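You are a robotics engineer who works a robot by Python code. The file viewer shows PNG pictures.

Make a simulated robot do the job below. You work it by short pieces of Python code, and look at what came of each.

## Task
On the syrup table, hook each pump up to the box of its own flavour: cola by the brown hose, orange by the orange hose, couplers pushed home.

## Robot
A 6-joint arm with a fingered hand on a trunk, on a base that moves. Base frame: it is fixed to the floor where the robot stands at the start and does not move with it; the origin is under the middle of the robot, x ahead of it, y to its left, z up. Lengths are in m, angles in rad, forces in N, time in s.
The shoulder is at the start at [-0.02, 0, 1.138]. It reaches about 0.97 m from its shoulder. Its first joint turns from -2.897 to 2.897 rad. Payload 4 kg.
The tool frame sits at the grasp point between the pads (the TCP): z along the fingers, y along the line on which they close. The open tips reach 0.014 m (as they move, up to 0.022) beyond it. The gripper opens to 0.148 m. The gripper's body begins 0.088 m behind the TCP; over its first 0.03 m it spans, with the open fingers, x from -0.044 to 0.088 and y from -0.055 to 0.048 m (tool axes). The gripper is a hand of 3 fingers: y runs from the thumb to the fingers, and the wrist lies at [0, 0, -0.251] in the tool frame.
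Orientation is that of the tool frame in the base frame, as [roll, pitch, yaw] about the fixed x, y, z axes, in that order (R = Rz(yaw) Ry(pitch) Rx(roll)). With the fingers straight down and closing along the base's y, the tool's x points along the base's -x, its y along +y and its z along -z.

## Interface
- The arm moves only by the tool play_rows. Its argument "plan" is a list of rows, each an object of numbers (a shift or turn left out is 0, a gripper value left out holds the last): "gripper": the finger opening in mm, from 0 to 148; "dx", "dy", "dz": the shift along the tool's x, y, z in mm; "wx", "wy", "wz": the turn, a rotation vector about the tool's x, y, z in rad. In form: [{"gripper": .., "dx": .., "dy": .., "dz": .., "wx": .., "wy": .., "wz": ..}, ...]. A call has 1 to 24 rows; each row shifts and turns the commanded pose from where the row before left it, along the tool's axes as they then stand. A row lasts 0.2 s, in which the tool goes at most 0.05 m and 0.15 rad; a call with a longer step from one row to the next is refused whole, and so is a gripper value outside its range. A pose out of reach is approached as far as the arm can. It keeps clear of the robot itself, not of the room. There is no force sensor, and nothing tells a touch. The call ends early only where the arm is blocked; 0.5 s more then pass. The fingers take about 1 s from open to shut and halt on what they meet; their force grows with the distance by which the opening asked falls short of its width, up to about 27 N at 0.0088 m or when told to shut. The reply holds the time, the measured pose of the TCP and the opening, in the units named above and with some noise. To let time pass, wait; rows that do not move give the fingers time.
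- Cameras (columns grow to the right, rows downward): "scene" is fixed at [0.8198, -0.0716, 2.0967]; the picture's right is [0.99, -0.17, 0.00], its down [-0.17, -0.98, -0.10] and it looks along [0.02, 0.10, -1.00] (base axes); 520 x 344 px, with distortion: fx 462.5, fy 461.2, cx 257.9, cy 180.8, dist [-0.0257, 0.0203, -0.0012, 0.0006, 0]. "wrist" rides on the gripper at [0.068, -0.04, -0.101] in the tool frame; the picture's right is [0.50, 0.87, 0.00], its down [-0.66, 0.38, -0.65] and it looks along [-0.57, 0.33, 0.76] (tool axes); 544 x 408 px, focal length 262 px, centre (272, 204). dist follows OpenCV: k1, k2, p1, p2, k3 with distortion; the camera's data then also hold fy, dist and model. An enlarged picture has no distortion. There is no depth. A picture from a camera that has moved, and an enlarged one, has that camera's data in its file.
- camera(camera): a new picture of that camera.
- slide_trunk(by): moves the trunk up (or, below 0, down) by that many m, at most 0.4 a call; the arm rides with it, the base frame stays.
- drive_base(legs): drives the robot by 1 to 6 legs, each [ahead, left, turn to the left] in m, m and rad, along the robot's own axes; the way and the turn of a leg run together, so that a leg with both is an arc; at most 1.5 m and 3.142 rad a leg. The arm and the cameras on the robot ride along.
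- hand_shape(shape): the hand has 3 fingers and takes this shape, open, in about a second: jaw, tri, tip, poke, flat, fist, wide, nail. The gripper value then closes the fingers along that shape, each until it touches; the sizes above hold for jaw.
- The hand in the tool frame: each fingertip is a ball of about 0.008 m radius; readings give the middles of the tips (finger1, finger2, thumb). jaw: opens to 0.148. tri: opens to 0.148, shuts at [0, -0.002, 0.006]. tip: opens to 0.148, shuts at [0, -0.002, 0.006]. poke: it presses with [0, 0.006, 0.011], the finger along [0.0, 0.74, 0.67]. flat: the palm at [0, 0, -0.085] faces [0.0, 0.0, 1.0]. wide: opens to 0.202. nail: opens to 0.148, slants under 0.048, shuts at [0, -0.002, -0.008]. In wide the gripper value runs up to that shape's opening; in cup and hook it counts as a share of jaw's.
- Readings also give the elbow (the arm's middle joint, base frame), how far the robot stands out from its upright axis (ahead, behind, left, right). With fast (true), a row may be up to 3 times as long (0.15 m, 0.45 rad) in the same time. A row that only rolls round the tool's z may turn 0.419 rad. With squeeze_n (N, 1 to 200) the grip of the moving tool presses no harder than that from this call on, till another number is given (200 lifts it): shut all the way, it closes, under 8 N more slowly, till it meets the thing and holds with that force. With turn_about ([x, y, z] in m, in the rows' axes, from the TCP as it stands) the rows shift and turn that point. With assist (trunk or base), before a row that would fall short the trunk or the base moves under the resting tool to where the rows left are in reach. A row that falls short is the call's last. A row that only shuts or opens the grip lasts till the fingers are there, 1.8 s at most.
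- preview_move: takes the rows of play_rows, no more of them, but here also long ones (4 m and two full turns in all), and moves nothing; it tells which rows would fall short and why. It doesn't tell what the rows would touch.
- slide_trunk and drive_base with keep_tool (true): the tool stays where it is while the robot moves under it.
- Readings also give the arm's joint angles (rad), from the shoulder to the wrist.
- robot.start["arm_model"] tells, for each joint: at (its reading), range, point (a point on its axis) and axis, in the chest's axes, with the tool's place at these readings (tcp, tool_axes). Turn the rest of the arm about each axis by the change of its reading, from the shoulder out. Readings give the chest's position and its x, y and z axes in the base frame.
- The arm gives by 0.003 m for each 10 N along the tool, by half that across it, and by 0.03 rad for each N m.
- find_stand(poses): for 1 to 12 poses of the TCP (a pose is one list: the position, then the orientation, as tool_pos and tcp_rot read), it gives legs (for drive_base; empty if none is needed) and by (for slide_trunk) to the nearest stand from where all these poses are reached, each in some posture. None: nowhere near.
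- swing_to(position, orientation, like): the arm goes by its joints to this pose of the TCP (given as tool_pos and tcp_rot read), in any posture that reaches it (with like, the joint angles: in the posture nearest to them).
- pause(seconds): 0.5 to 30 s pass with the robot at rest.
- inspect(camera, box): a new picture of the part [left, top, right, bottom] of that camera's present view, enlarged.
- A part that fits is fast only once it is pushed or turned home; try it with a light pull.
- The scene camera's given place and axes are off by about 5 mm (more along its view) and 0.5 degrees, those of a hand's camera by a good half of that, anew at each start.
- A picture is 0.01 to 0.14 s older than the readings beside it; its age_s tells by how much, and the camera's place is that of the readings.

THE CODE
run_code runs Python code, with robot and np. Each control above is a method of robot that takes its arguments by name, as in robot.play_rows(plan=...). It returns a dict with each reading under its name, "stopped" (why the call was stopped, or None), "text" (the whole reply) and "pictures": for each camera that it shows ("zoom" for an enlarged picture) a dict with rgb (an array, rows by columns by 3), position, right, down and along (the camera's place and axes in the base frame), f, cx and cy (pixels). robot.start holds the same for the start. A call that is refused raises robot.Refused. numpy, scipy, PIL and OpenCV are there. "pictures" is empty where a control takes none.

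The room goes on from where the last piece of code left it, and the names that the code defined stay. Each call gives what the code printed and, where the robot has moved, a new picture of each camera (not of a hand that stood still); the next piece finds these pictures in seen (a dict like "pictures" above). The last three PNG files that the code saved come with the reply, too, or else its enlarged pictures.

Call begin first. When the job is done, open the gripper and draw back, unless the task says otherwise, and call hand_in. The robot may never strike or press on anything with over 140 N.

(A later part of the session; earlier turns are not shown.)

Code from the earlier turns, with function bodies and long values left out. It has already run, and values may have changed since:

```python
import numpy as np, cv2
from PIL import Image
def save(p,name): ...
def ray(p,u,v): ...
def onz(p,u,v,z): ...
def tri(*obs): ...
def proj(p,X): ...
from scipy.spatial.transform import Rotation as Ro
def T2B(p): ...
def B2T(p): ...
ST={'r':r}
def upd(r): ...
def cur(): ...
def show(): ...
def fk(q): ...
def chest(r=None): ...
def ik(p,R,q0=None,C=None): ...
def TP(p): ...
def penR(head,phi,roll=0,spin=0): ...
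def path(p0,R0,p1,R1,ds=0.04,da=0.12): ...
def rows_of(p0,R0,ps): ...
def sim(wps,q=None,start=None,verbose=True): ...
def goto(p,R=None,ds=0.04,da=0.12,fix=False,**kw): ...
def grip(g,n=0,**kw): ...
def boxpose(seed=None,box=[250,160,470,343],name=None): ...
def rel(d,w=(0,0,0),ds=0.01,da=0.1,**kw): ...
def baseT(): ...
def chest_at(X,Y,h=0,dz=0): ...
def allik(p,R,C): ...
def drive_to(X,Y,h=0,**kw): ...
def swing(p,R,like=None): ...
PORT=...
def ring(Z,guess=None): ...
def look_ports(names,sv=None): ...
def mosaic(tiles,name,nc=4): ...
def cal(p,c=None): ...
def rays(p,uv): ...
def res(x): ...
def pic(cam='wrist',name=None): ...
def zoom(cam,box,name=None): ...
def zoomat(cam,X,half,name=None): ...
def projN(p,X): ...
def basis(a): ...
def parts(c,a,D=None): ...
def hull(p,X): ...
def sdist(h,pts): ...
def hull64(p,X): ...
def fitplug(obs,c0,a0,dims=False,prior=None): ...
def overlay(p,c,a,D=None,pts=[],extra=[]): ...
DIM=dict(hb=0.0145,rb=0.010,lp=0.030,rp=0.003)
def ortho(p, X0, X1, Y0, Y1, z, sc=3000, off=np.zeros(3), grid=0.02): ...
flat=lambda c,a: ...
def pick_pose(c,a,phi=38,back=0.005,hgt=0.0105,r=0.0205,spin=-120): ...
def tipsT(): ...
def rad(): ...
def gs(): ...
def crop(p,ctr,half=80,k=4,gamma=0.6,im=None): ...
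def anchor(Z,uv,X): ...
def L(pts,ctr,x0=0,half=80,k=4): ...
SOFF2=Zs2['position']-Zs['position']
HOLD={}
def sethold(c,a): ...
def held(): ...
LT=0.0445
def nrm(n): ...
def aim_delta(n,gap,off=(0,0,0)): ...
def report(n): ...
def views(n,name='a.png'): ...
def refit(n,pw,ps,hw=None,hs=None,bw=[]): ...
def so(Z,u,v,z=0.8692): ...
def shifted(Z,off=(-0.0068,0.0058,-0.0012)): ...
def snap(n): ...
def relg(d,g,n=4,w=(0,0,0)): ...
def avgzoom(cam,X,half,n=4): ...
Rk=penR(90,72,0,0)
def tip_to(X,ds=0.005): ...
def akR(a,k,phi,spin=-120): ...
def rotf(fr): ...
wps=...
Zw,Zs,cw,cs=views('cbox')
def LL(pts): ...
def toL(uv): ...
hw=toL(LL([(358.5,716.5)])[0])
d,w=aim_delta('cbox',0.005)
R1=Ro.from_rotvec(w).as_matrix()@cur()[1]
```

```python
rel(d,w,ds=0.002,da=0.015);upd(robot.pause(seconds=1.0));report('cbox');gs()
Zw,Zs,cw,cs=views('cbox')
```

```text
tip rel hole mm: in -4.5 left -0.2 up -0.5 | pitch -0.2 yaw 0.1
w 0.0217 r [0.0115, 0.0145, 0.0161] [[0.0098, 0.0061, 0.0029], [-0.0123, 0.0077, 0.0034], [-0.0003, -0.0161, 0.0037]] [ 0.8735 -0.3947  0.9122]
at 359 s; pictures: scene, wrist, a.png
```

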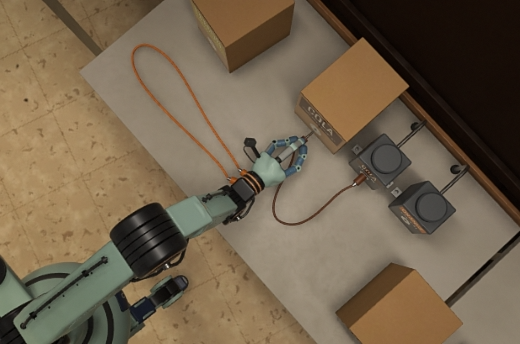

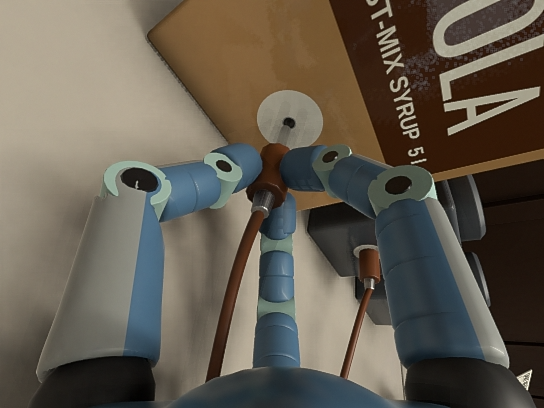

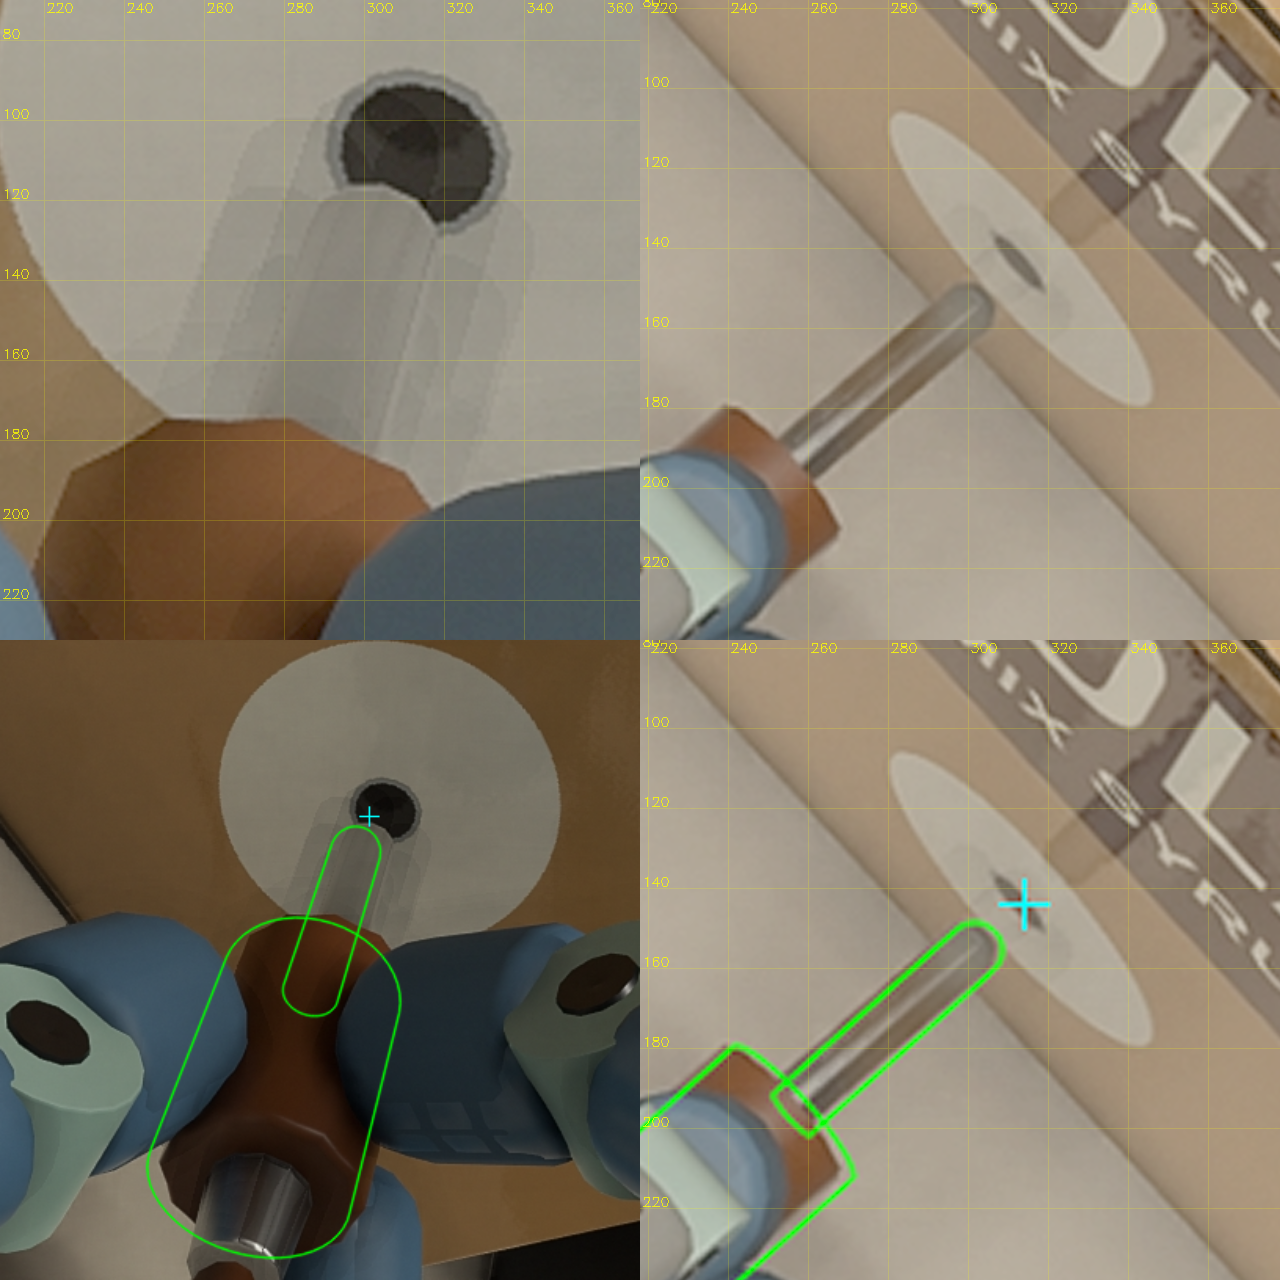

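```python
refit('cbox',[(250,412),(278,315),(308,218),(330,190),(378,183),(415,197),(437,230),(412,335),(372,452)],[(778,440),(865,362),(950,288),(975,283),(993,302),(990,327),(905,400),(818,478)],(418,153),(1019,261),
 bw=L([(72,471),(165,418),(290,419),(405,470),(33,570)],cw)+LL([(160,1155),(170,1190),(372,1180),(360,1218)]))
def to_mouth(n,gap=0.0005):
    c,a=held();t=c+a*LT-PORT[n];d=-t-nrm(n)*gap;print('move',d)
    rel(d,ds=0.001);upd(robot.pause(seconds=0.7));report(n);gs()
to_mouth('cbox',0.001)
Zw,Zs,cw,cs=views('cbox')
```

```text
rms 0.2180193019417256 c [ 0.8831 -0.394   0.9091] moved [-0.0001  0.0003 -0.0005]
tip rel hole mm: in -4.6 left -0.0 up -1.1 | pitch -0.4 yaw 0.0
move [0.0036 0.     0.0011]
tip rel hole mm: in -0.6 left 0.1 up 0.6 | pitch -0.4 yaw 0.2
w 0.0217 r [0.0115, 0.0145, 0.0161] [[0.0098, 0.0061, 0.0029], [-0.0123, 0.0077, 0.0034], [-0.0003, -0.0161, 0.0037]] [ 0.8775 -0.3947  0.914 ]
at 360 s; pictures: scene, wrist, b.png, a.png
```

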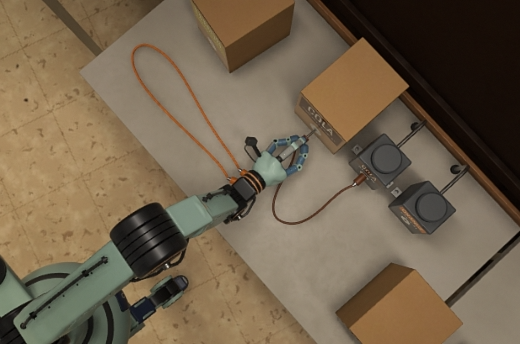

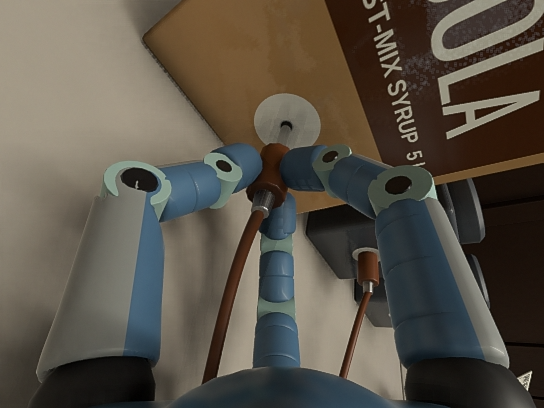

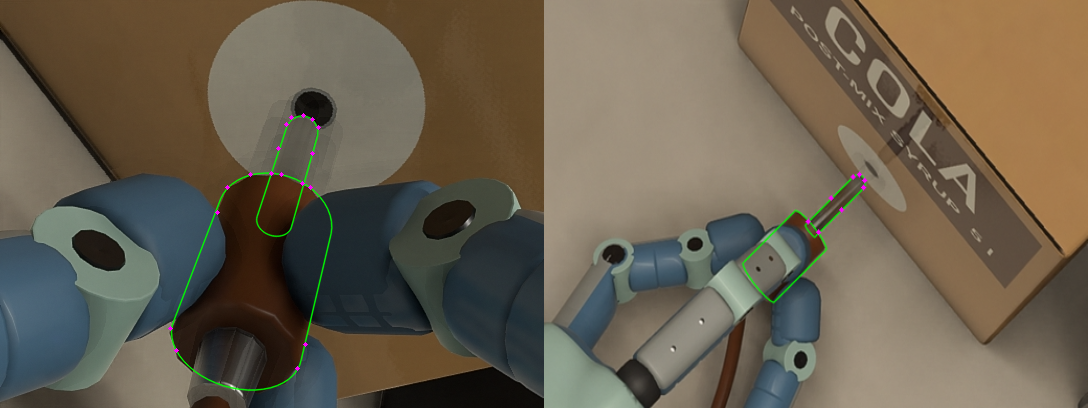

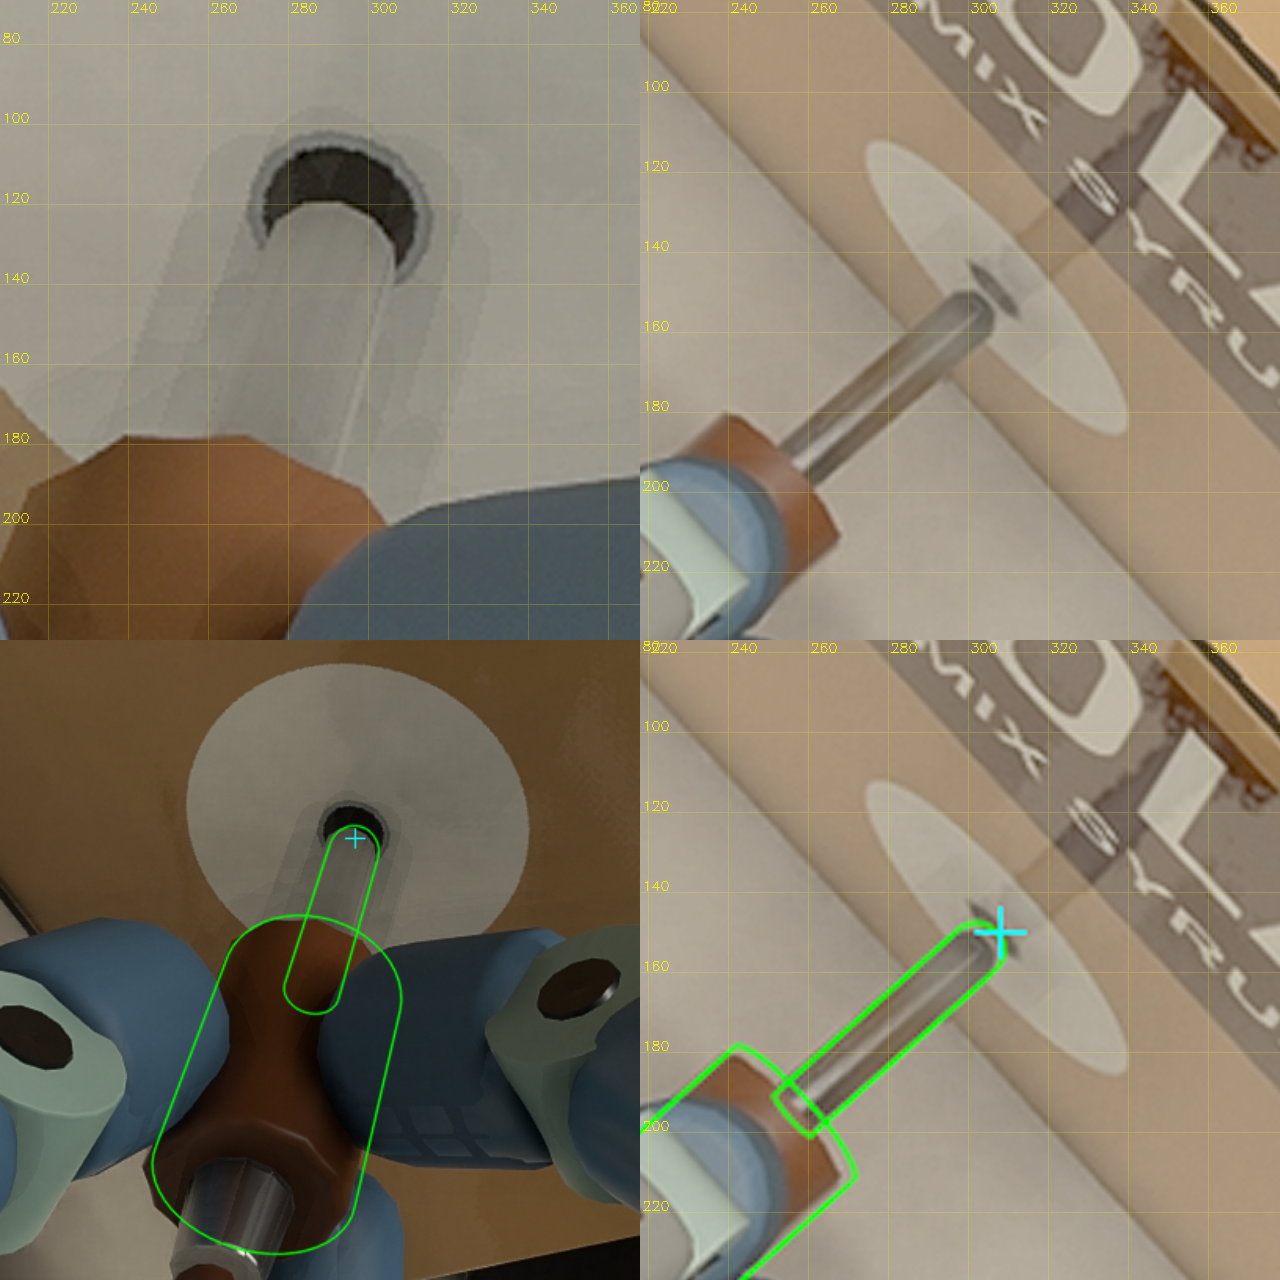

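```python
nn=nrm('cbox');tiles=[]
for s_ in [0.005,0.008,0.010]:
    rel(nn*s_,ds=0.001);gs();report('cbox');tiles+=snap('cbox')
    if ST['r']['gripper_width']<0.018: break
mosaic(tiles,'a.png',2)
```

```text
w 0.0217 r [0.0115, 0.0145, 0.0161] [[0.0098, 0.0061, 0.0029], [-0.0123, 0.0077, 0.0034], [-0.0003, -0.0161, 0.0037]] [ 0.8838 -0.3947  0.9139]
tip rel hole mm: in 5.8 left 0.0 up 0.6 | pitch -0.4 yaw 0.1
w 0.0217 r [0.0115, 0.0145, 0.0161] [[0.0098, 0.0061, 0.0029], [-0.0123, 0.0077, 0.0034], [-0.0003, -0.0161, 0.0037]] [ 0.8885 -0.3943  0.9144]
tip rel hole mm: in 10.5 left 0.4 up 1.1 | pitch -0.4 yaw 0.1
w 0.0218 r [0.0114, 0.0145, 0.0161] [[0.0102, 0.005, 0.0029], [-0.0123, 0.0077, 0.0034], [-0.0003, -0.0161, 0.0037]] [ 0.8972 -0.3953  0.9143]
tip rel hole mm: in 19.1 left -0.8 up 1.0 | pitch -0.4 yaw 0.1
at 366 s; pictures: scene, wrist, a.png
```

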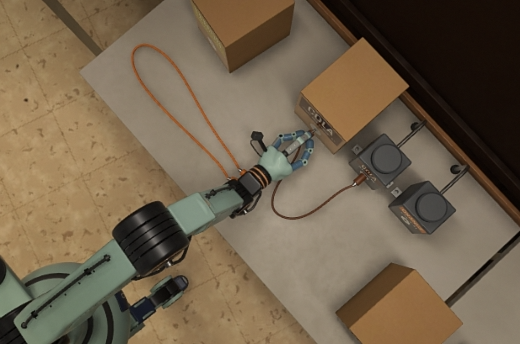

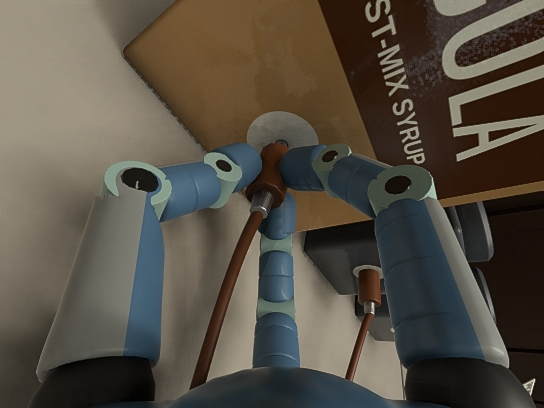

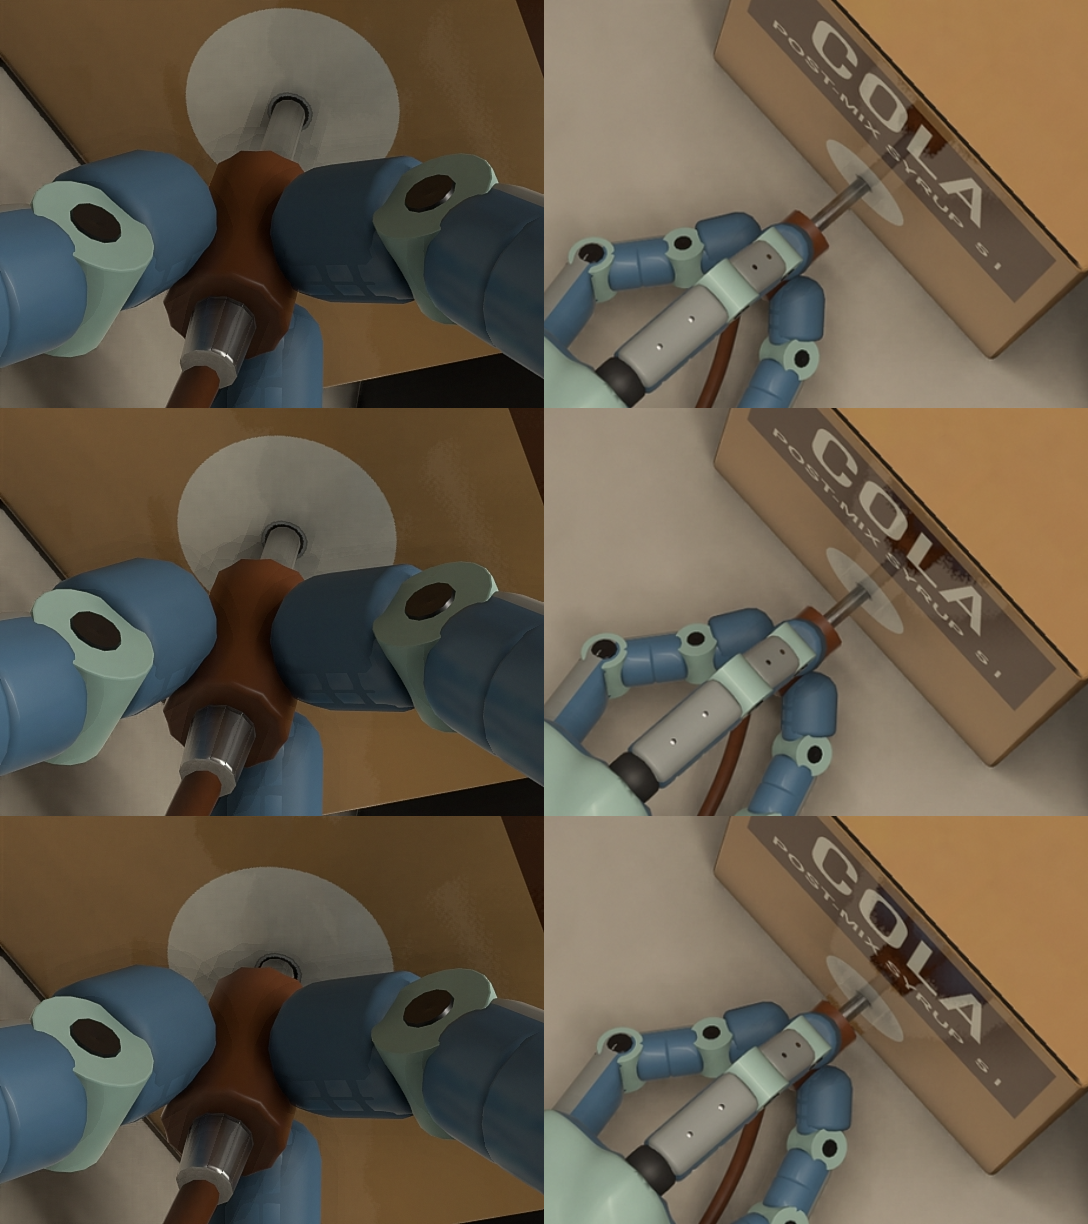

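```python
tiles=[]
for s_ in [0.009,0.005,0.004]:
    rel(nn*s_,ds=0.001);gs();report('cbox');tiles+=snap('cbox')
    if ST['r']['gripper_width']<0.018: break
mosaic(tiles,'a.png',2)
```

```text
w 0.0219 r [0.0114, 0.0136, 0.0161] [[0.0098, 0.0058, 0.0028], [-0.0113, 0.0075, 0.0027], [-0.0003, -0.0161, 0.0037]] [ 0.905  -0.3937  0.9135]
tip rel hole mm: in 27.0 left 0.8 up 0.2 | pitch -0.4 yaw 0.1
w 0.0219 r [0.0114, 0.0136, 0.0161] [[0.0098, 0.0058, 0.0028], [-0.0113, 0.0075, 0.0027], [-0.0003, -0.0161, 0.0037]] [ 0.9094 -0.3943  0.9145]
tip rel hole mm: in 31.4 left 0.1 up 1.2 | pitch -0.3 yaw -0.0
w 0.0224 r [0.0114, 0.0136, 0.0161] [[0.0098, 0.0058, 0.0028], [-0.0113, 0.0075, 0.0027], [-0.0003, -0.0161, 0.0037]] [ 0.9098 -0.3948  0.9144]
tip rel hole mm: in 31.7 left -0.3 up 0.9 | pitch -0.6 yaw 0.2
at 371 s; pictures: scene, wrist, a.png
```

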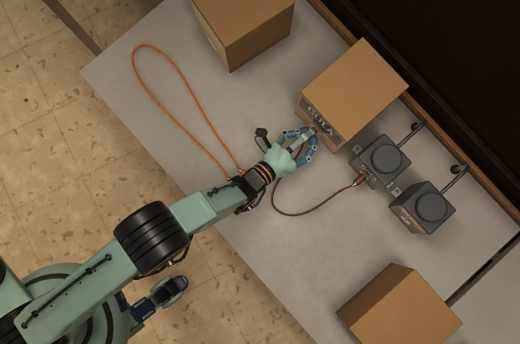

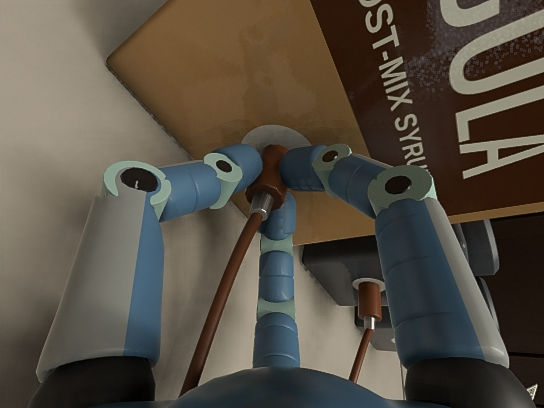

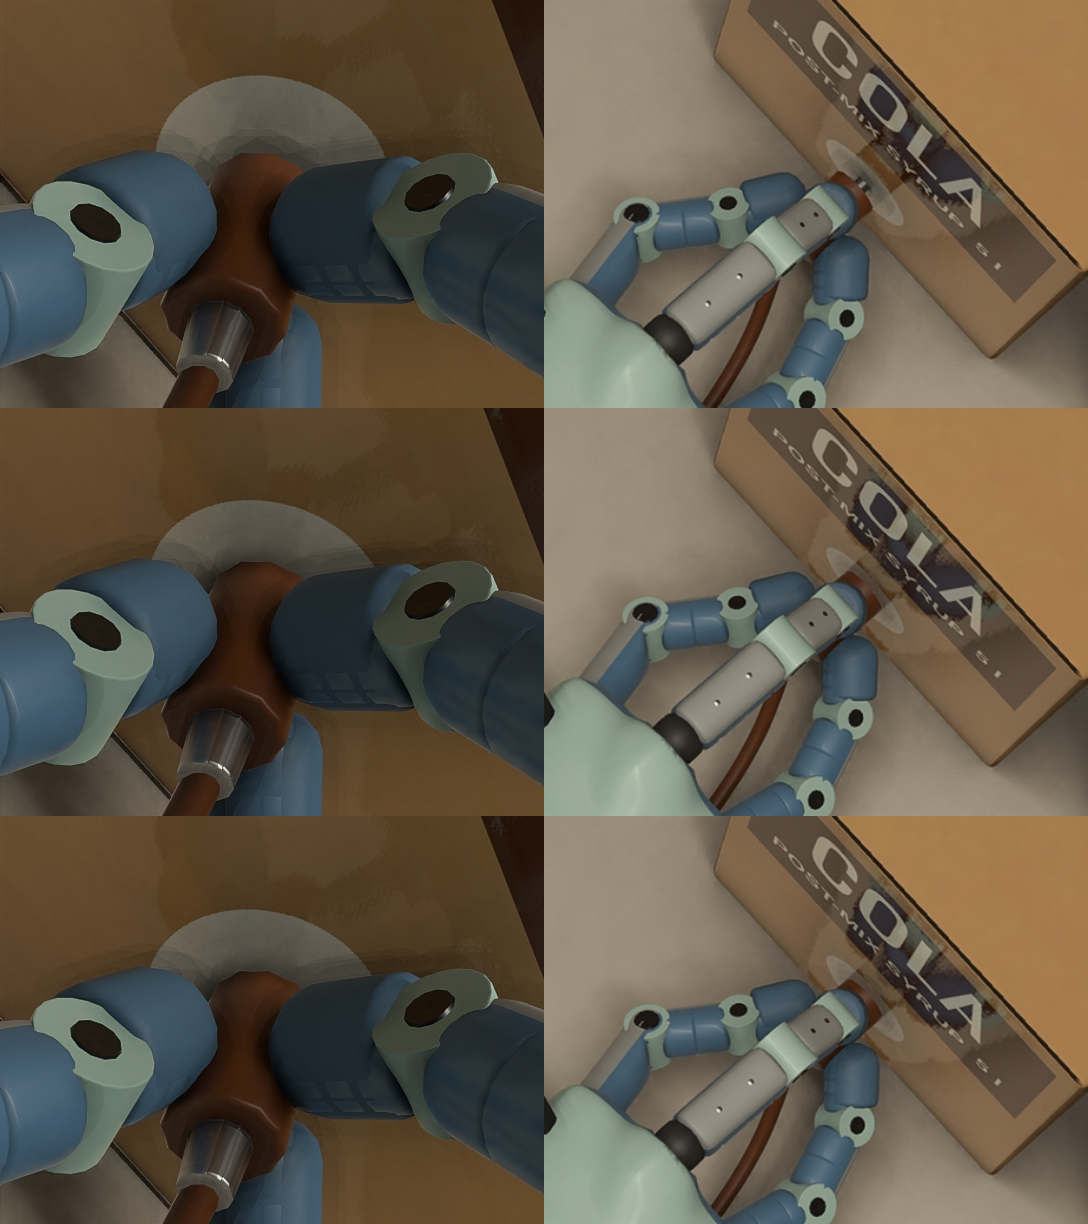

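```python
tiles=[]
def snap2(n):
    Zs=shifted(zoomat('scene',PORT[n],0.04),SOFF2);return crop(Zs,proj(Zs,PORT[n]),half=50,k=4)
rel(nn*0.002,ds=0.001);gs();tiles.append(snap2('cbox'))
rel(-nn*0.011,ds=0.002);gs();tiles.append(snap2('cbox'))
rel(-nn*0.003,ds=0.001);upd(robot.pause(seconds=0.5));gs();tiles.append(snap2('cbox'))
rel(nn*0.013,ds=0.002);gs();tiles.append(snap2('cbox'))
mosaic(tiles,'a.png',4)
```

```text
w 0.0224 r [0.0114, 0.0136, 0.0161] [[0.0098, 0.0058, 0.0028], [-0.0113, 0.0075, 0.0027], [-0.0003, -0.0161, 0.0037]] [ 0.91   -0.3949  0.9144]
w 0.022 r [0.0114, 0.0153, 0.0161] [[0.0098, 0.0058, 0.0028], [-0.012, 0.0095, 0.004], [-0.0003, -0.0161, 0.0037]] [ 0.909  -0.3938  0.9129]
w 0.0221 r [0.0114, 0.0153, 0.0161] [[0.0098, 0.0058, 0.0028], [-0.012, 0.0095, 0.004], [-0.0003, -0.0161, 0.0037]] [ 0.9086 -0.3938  0.9128]
w 0.0222 r [0.0114, 0.0141, 0.0161] [[0.01, 0.0054, 0.0023], [-0.0112, 0.0086, 0.003], [-0.0003, -0.0161, 0.0037]] [ 0.91   -0.3939  0.9132]
at 376 s; pictures: scene, wrist, a.png
```

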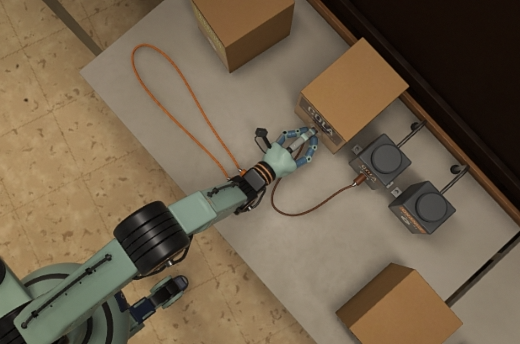

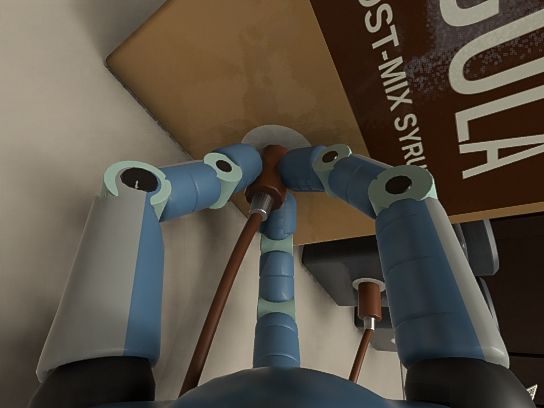

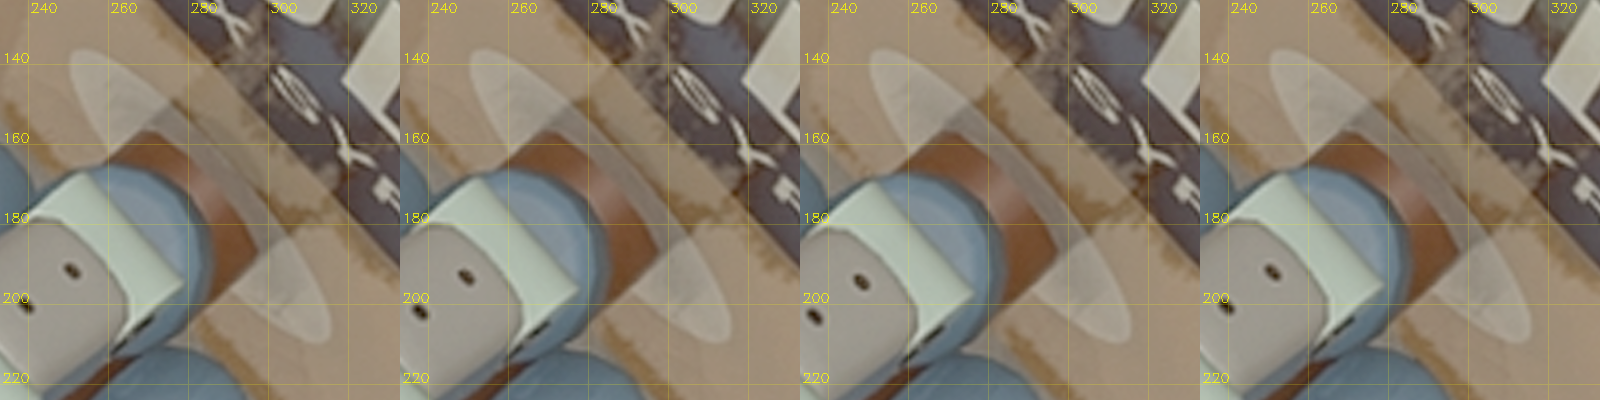

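```python
rel(-nn*0.009,ds=0.003);grip(44,4);gs()
rel([-0.02,0,0.012],ds=0.005);rel([-0.02,0,0.05],ds=0.01)
ch2=PORT['cbox']-nn*DIM['hb']
Zw=zoomat('wrist',ch2,0.035);t1=overlay(Zw,ch2,nn)
goto([0.80,-0.58,1.03],penR(0,30,0,-120))
Zs=shifted(zoomat('scene',ch2,0.04),SOFF2);cs=proj(Zs,ch2)
mosaic([cv2.resize(t1[:,68:476],(600,600)),crop(Zs,cs,half=60,k=5)],'a.png',2)
Zs=shifted(zoomat('scene',[0.72,-0.36,0.869],0.12))
Image.fromarray(ortho(Zs,0.60,0.84,-0.50,-0.20,0.869,sc=3000)).save('b.png')
```

```text
w 0.0449 r [0.0297, 0.0295, 0.0302] [[0.0259, 0.0146, 0.0066], [-0.0254, 0.0151, 0.0057], [-0.0001, -0.0302, 0.0054]] [ 0.9097 -0.393   0.912 ]
at 384 s; pictures: scene, wrist, a.png, b.png
```

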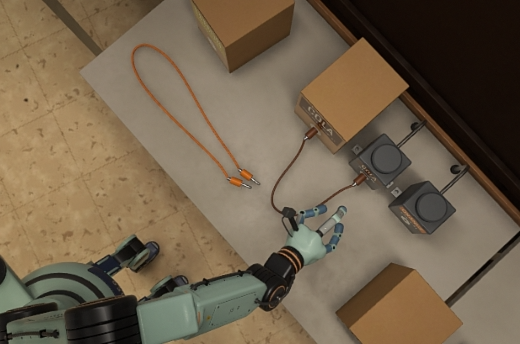

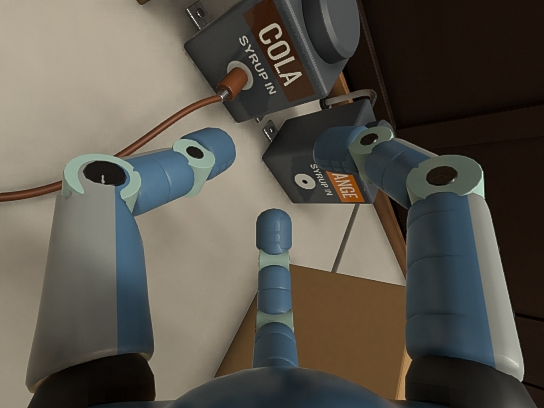

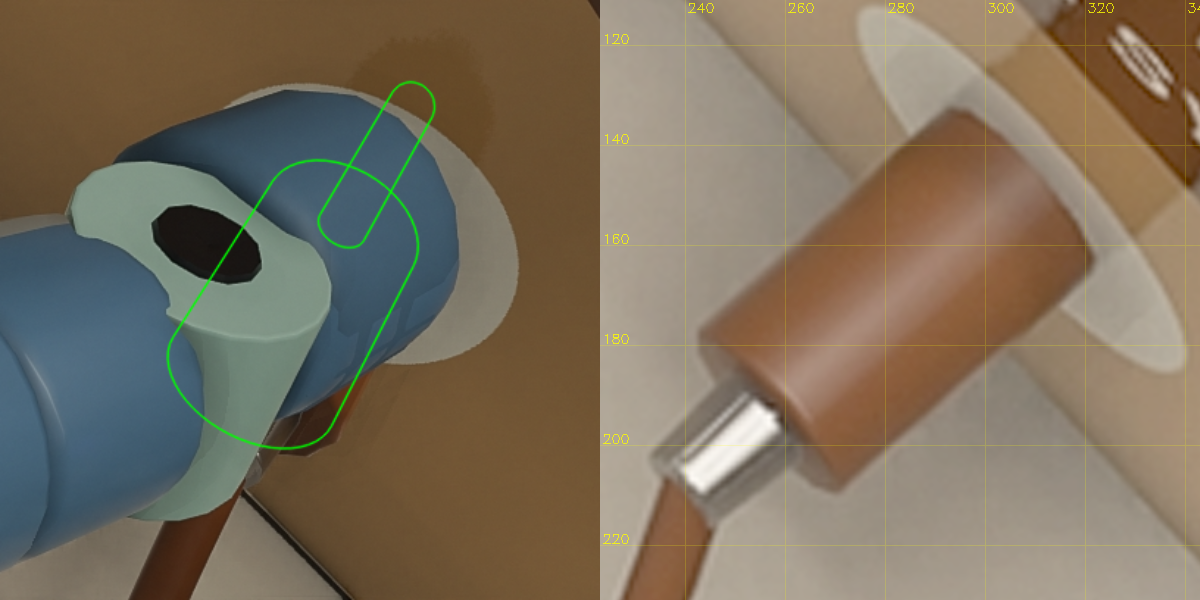

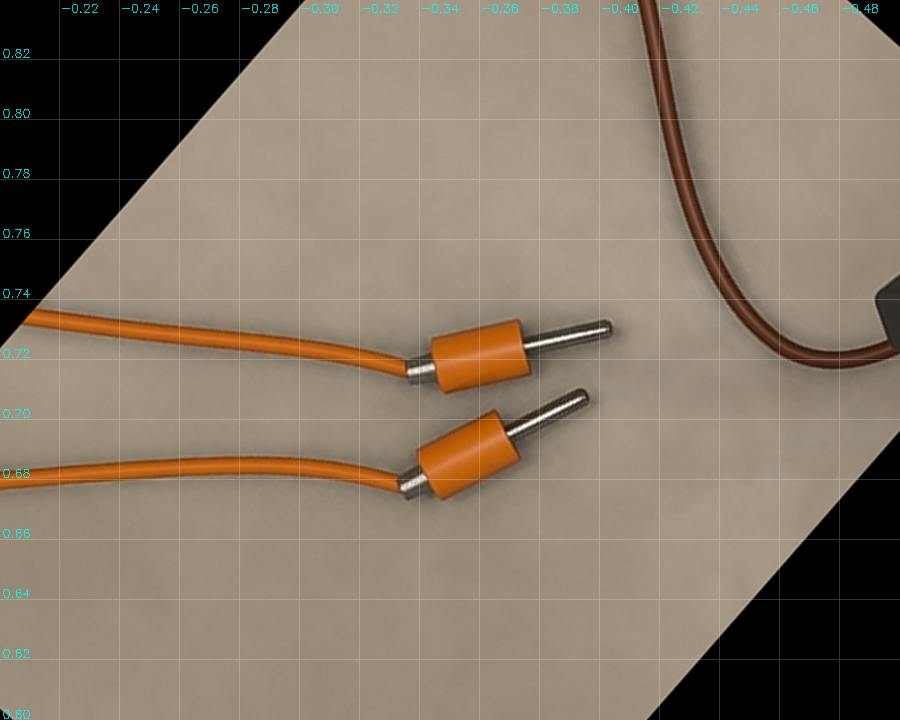

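```python
goto([0.66,-0.45,1.06],penR(0,40,0,-120))
drive_to(0.30,-0.45)
wps=[([0.76,-0.45,1.02],penR(45,45,0,-150)),([0.70,-0.35,0.98],penR(90,60,0,-250)),([0.698,-0.325,0.94],Rk)]
sim(wps)
for p,R in wps: goto(p,R)
upd(robot.hand_shape(shape='poke'));upd(robot.pause(seconds=1))
tip_to([0.698,-0.325,0.895],0.01);upd(robot.pause(seconds=0.5));tip_to([0.698,-0.325,0.874],0.004);print(tipsT()[2])
pic('wrist','a.png')
rel([0.002,-0.016,0],ds=0.002);pic('wrist','b.png');print(tipsT()[2])
```

```text
base [ 0.3028 -0.4491 -0.0038]
[ 0.76 -0.45  1.02] q [ 0.35  0.24  0.    2.26 -1.7  -0.74  1.3 ] err 0.0000 jump 0.12 min|q5| 0.46
[ 0.7  -0.35  0.98] q [ 0.06  0.31  0.    2.12 -2.36 -0.8  -0.33] err 0.0000 jump 0.11 min|q5| 0.77
[ 0.698 -0.325  0.94 ] q [-0.12  0.35  0.    2.12 -2.58 -0.58 -1.93] err 0.0000 jump 0.11 min|q5| 0.58
[ 0.6988 -0.3253  0.8752]
[ 0.6987 -0.3433  0.8748]
at 406 s; pictures: scene, wrist, a.png, b.png
```

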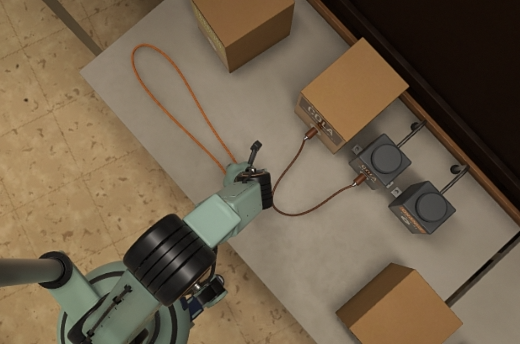

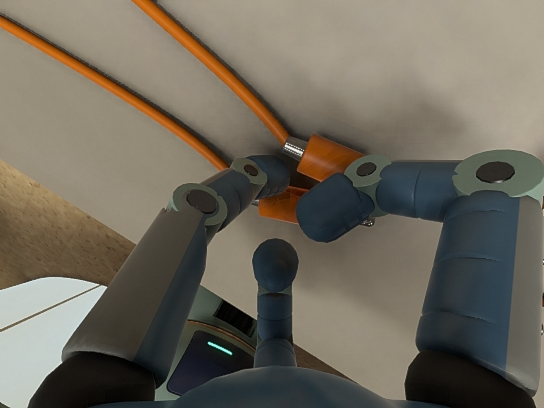

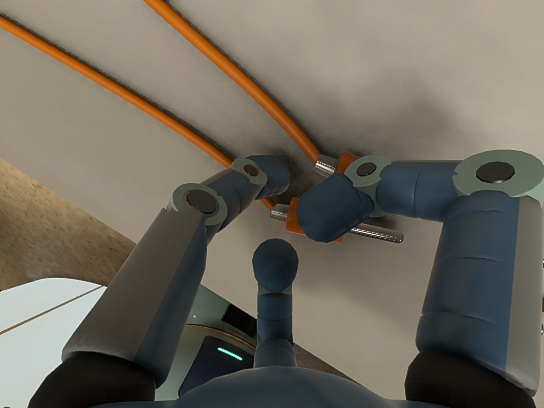

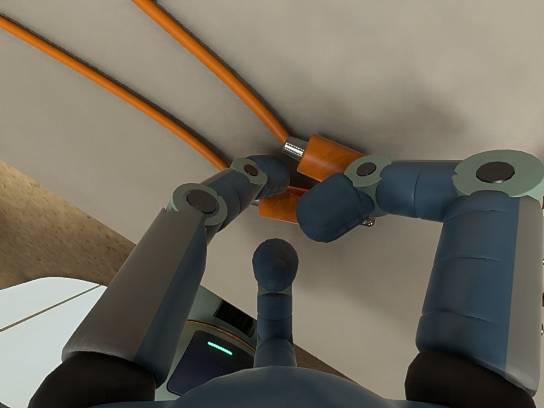

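```python
rel([0.002,-0.009,0],ds=0.002)
rel([0.018,0,0],ds=0.002);pic('wrist','a.png')
rel([0.018,0,0],ds=0.002);pic('wrist','b.png');print(tipsT()[2])
rel([-0.02,0,0],ds=0.003)
```

```text
[ 0.7376 -0.3501  0.877 ]
at 414 s; pictures: scene, wrist, a.png, b.png
```

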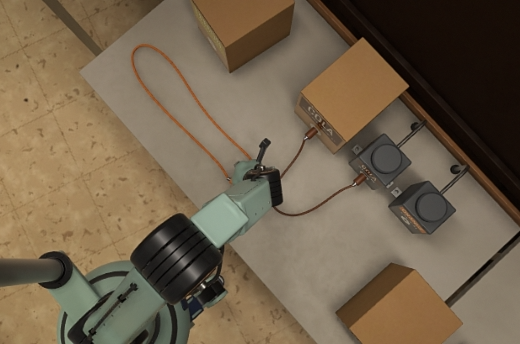

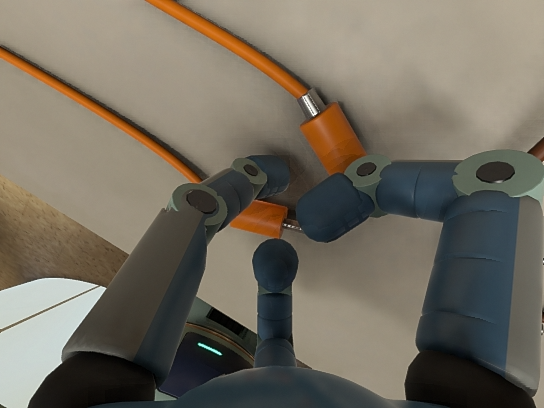

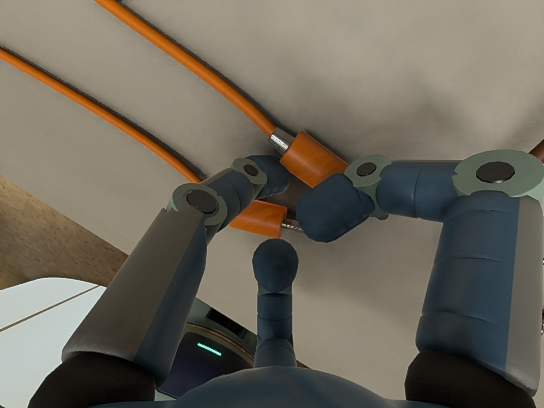

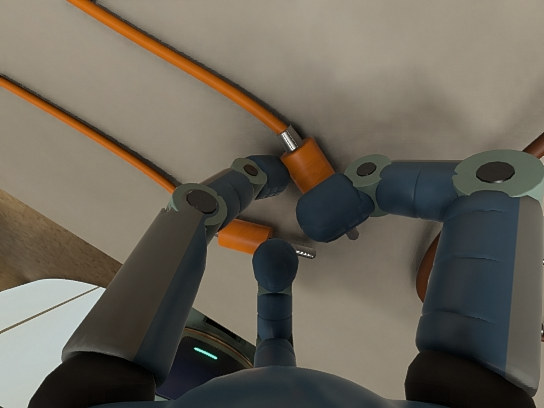

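```python
rel([0,0,0.05],ds=0.01);goto([0.68,-0.20,1.0],Rk)
Zs=shifted(zoomat('scene',[0.72,-0.37,0.869],0.09,'b.png'))
Image.fromarray(ortho(Zs,0.63,0.81,-0.48,-0.26,0.869,sc=4000)).save('a.png')
```

```text
at 417 s; pictures: scene, wrist, b.png, a.png
```

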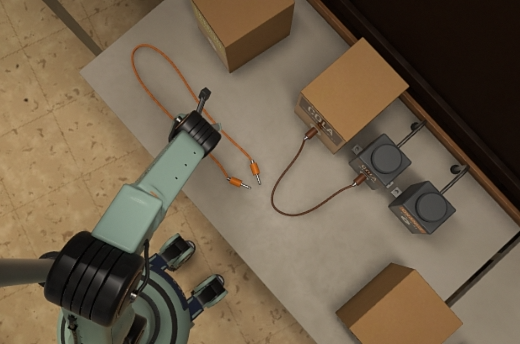

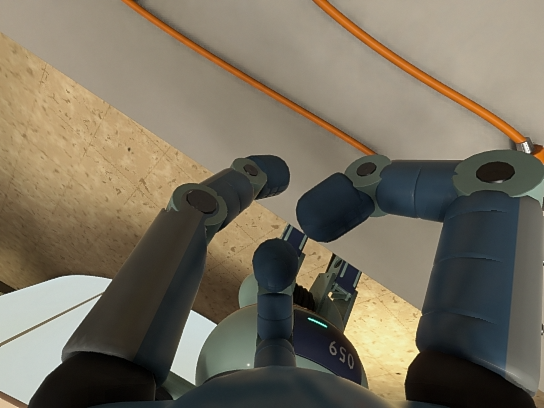

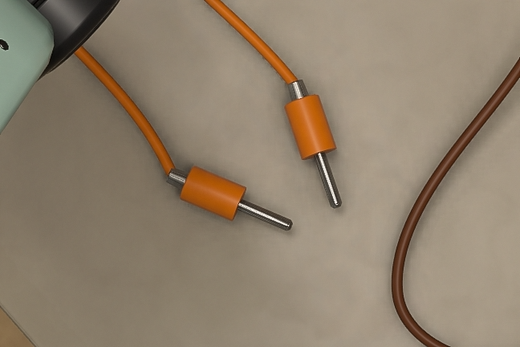

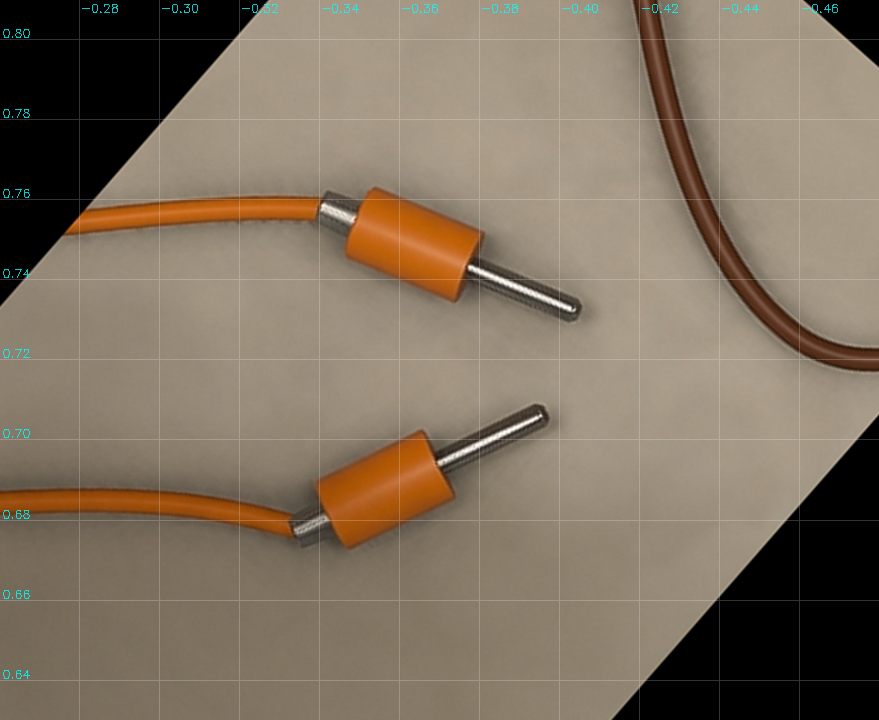

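```python
obs=[(Zs,[(286,105),(318,95),(335,148),(303,160)],[(316,156),(330,203),(337,208),(342,200),(327,152)])]
c,a,D,e=fitplug(obs,[0.749,-0.364,0.869],[-0.37,-0.93,0],prior=flat);print(c,a,e,np.degrees(np.arctan2(a[1],a[0])))
pp,Rg=pick_pose(c,a,phi=36,hgt=0.0095,r=0.019,back=0.003)
wps=[([0.72,-0.32,1.02],penR(70,55,0,-240)),([0.80,-0.38,1.02],penR(10,35,0,-130)),([0.78,-0.42,1.0],penR(-50,35,0,-120)),(pp+[0,-0.03,0.08],Rg),(pp+[0,0,0.02],Rg)]
q=sim(wps+[(pp,Rg),(pp+[0,-0.02,0.07],Rg),([0.80,-0.52,0.97],penR(-70,35,0,-120)),([0.84,-0.65,0.96],penR(-30,32,0,-120)),([0.878,-0.72,0.925],penR(0,29,0,-120))])
q,e=ik(pp,Rg,[-0.6,0.9,0,1.7,2.3,-1.3,0.7]);E,pts_=fk(q);C=chest();print((C[:3,:3]@pts_.T).T+C[:3,3])
```

```text
[ 0.7499 -0.3647  0.8692] [-0.4029 -0.9153 -0.    ] 0.4962348778021835 -113.7567843068814
[ 0.72 -0.32  1.02] q [ 0.01  0.19  0.    2.2  -2.12 -0.69  0.02] err 0.0000 jump 0.09 min|q5| 0.64
[ 0.8  -0.38  1.02] q [-0.12  0.23  0.    2.45 -0.07 -0.62  0.88] err 0.0000 jump 0.10 min|q5| 0.62
[ 0.78 -0.42  1.  ] q [-0.49  0.44  0.    2.15  1.65 -0.98  0.5 ] err 0.0000 jump 0.23 min|q5| 0.65
[ 0.751 -0.393  0.96 ] q [-0.42  0.84  0.    1.4   2.53 -1.6   0.58] err 0.0000 jump 0.12 min|q5| 1.04
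[ 0.751 -0.363  0.9  ] q [-0.46  0.99  0.    1.3   2.56 -1.58  0.63] err 0.0000 jump 0.07 min|q5| 1.58
[ 0.751 -0.363  0.88 ] q [-0.46  1.03  0.    1.29  2.56 -1.56  0.64] err 0.0000 jump 0.04 min|q5| 1.56
[ 0.751 -0.383  0.95 ] q [-0.44  0.87  0.    1.37  2.54 -1.6   0.59] err 0.0000 jump 0.08 min|q5| 1.58
[ 0.8  -0.52  0.97] q [-0.28  0.58  0.    1.97  1.8  -1.03  0.47] err 0.0000 jump 0.14 min|q5| 1.03
[ 0.84 -0.65  0.96] q [ 0.24  0.52  0.    2.23  0.33 -0.75  0.98] err 0.0000 jump 0.29 min|q5| 0.75
[ 0.878 -0.72   0.925] q [ 0.61  0.75  0.    1.94 -0.8  -0.84  1.39] err 0.0000 jump 0.25 min|q5| 0.76
[[ 0.2648 -0.4506  0.9713]
 [ 0.2847 -0.4508  1.1376]
 [ 0.3773 -0.4085  1.1851]
 [ 0.6069 -0.3009  1.2615]
 [ 0.697  -0.2536  1.2037]
 [ 0.8325 -0.1771  1.0277]
 [ 0.8097 -0.2289  0.9865]]
at 417 s; pictures: none, as the robot has not moved
```

```python
ah=np.array([np.cos(np.radians(-104)),np.sin(np.radians(-104)),0])
pp,Rg=pick_pose(c,ah,phi=36,hgt=0.0095,r=0.019,back=0.003)
goto(*wps[0]);upd(robot.hand_shape(shape='tri'));grip(34,2)
goto(*wps[1]);goto(*wps[2]);goto(pp+[0,-0.03,0.08],Rg,ds=0.02);pic('scene','a.png')
goto(pp+[0,0,0.02],Rg,ds=0.01,fix=True);upd(robot.pause(seconds=0.5));print(tipsT())
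A2=zoomat('wrist',c,0.04);mosaic([overlay(A2,c,a)],'b.png',1)
```

```text
[[ 0.7466 -0.3828  0.9155]
 [ 0.7318 -0.3559  0.8868]
 [ 0.7721 -0.3665  0.887 ]]
at 437 s; pictures: scene, wrist, a.png, b.png
```

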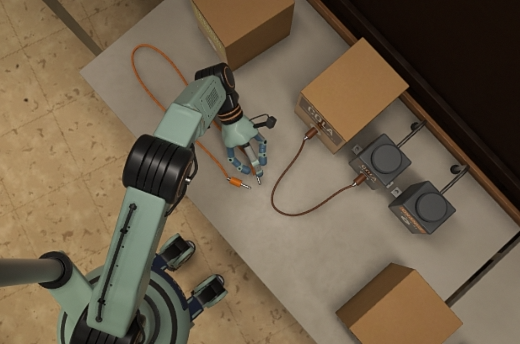

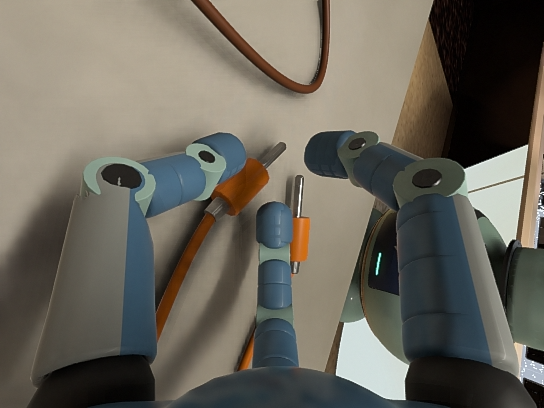

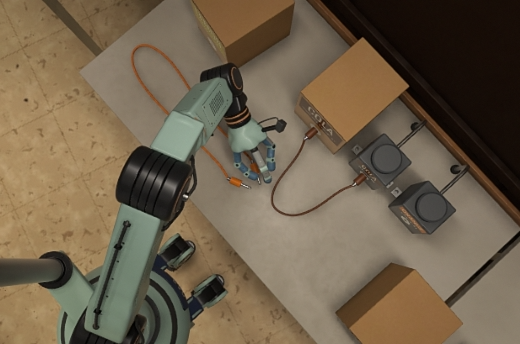

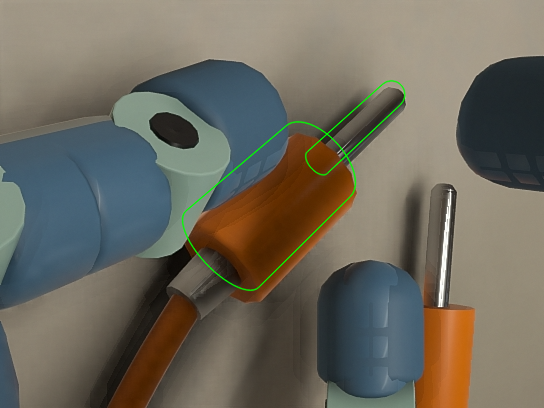

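```python
obs=[(A2,[(298,132),(340,165),(355,196),(310,248),(261,301),(243,301),(188,240)],[(323,144),(360,111),(390,88),(403,93),(402,107),(352,160)])]
c2,a2,D,e=fitplug(obs,c,a,prior=flat);print(c2-c,a2,e)
c=(c+2*c2)/3;a=a2
pp,Rg=pick_pose(c,ah,phi=36,hgt=0.0095,r=0.019,back=0.003)
rel(pp-cur()[0]+[0,0,0.006],ds=0.003);upd(robot.pause(seconds=0.5));print(tipsT())
d=pp-cur()[0];rel(d*[0.6,0.6,1]+[0,0,-0.004],ds=0.002);upd(robot.pause(seconds=0.5));print(tipsT());gs()
tiles=[overlay(zoomat('wrist',c,0.04),c,a)]
grip(21,4);gs();print(tipsT())
tiles.append(overlay(zoomat('wrist',c,0.04),c,a))
rel([0,0,0.016],ds=0.002);gs();print(tipsT())
dz=cur()[0][2]-pp[2];cc=c+[0,0,dz]
tiles.append(overlay(zoomat('wrist',cc,0.04),cc,a))
grip(16,5);gs();print(tipsT())
Zw=zoomat('wrist',cc,0.04);tiles.append(overlay(Zw,cc,a))
mosaic(tiles,'a.png',2)
```

```text
[-0.0015  0.0018  0.    ] [-0.3797 -0.9251  0.0001] 0.40199715749247533
[[ 0.7444 -0.3816  0.9013]
 [ 0.7296 -0.3547  0.8726]
 [ 0.7699 -0.3652  0.8728]]
[[ 0.7463 -0.3819  0.8979]
 [ 0.7321 -0.3553  0.8677]
 [ 0.7711 -0.3643  0.8689]]
w 0.0344 r [0.0248, 0.0237, 0.0234] [[0.0217, 0.0121, 0.007], [-0.021, 0.011, 0.0066], [-0.0006, -0.0234, 0.0054]] [ 0.7509 -0.3621  0.8819]
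w 0.0227 r [0.0105, 0.0168, 0.0171] [[0.0086, 0.006, 0.0015], [-0.0138, 0.0096, 0.0052], [-0.0005, -0.0171, 0.0051]] [ 0.7517 -0.3595  0.8799]
[[ 0.7491 -0.3665  0.8875]
 [ 0.7369 -0.3559  0.8711]
 [ 0.7661 -0.3619  0.8696]]
w 0.0234 r [0.0151, 0.0184, 0.0179] [[0.0128, 0.008, 0.0036], [-0.0159, 0.0093, 0.0048], [0.0007, -0.0179, 0.0051]] [ 0.7491 -0.3616  0.8944]
[[ 0.7457 -0.3729  0.9045]
 [ 0.7339 -0.3563  0.8842]
 [ 0.7646 -0.3646  0.8846]]
w 0.0212 r [0.0081, 0.0171, 0.0162] [[0.0071, 0.004, 0.0005], [-0.0139, 0.01, 0.0046], [0.0, -0.0162, 0.0052]] [ 0.749  -0.3617  0.8942]
[[ 0.7479 -0.3667  0.9005]
 [ 0.7339 -0.3575  0.8858]
 [ 0.7628 -0.3644  0.8846]]
at 446 s; pictures: scene, wrist, a.png
```

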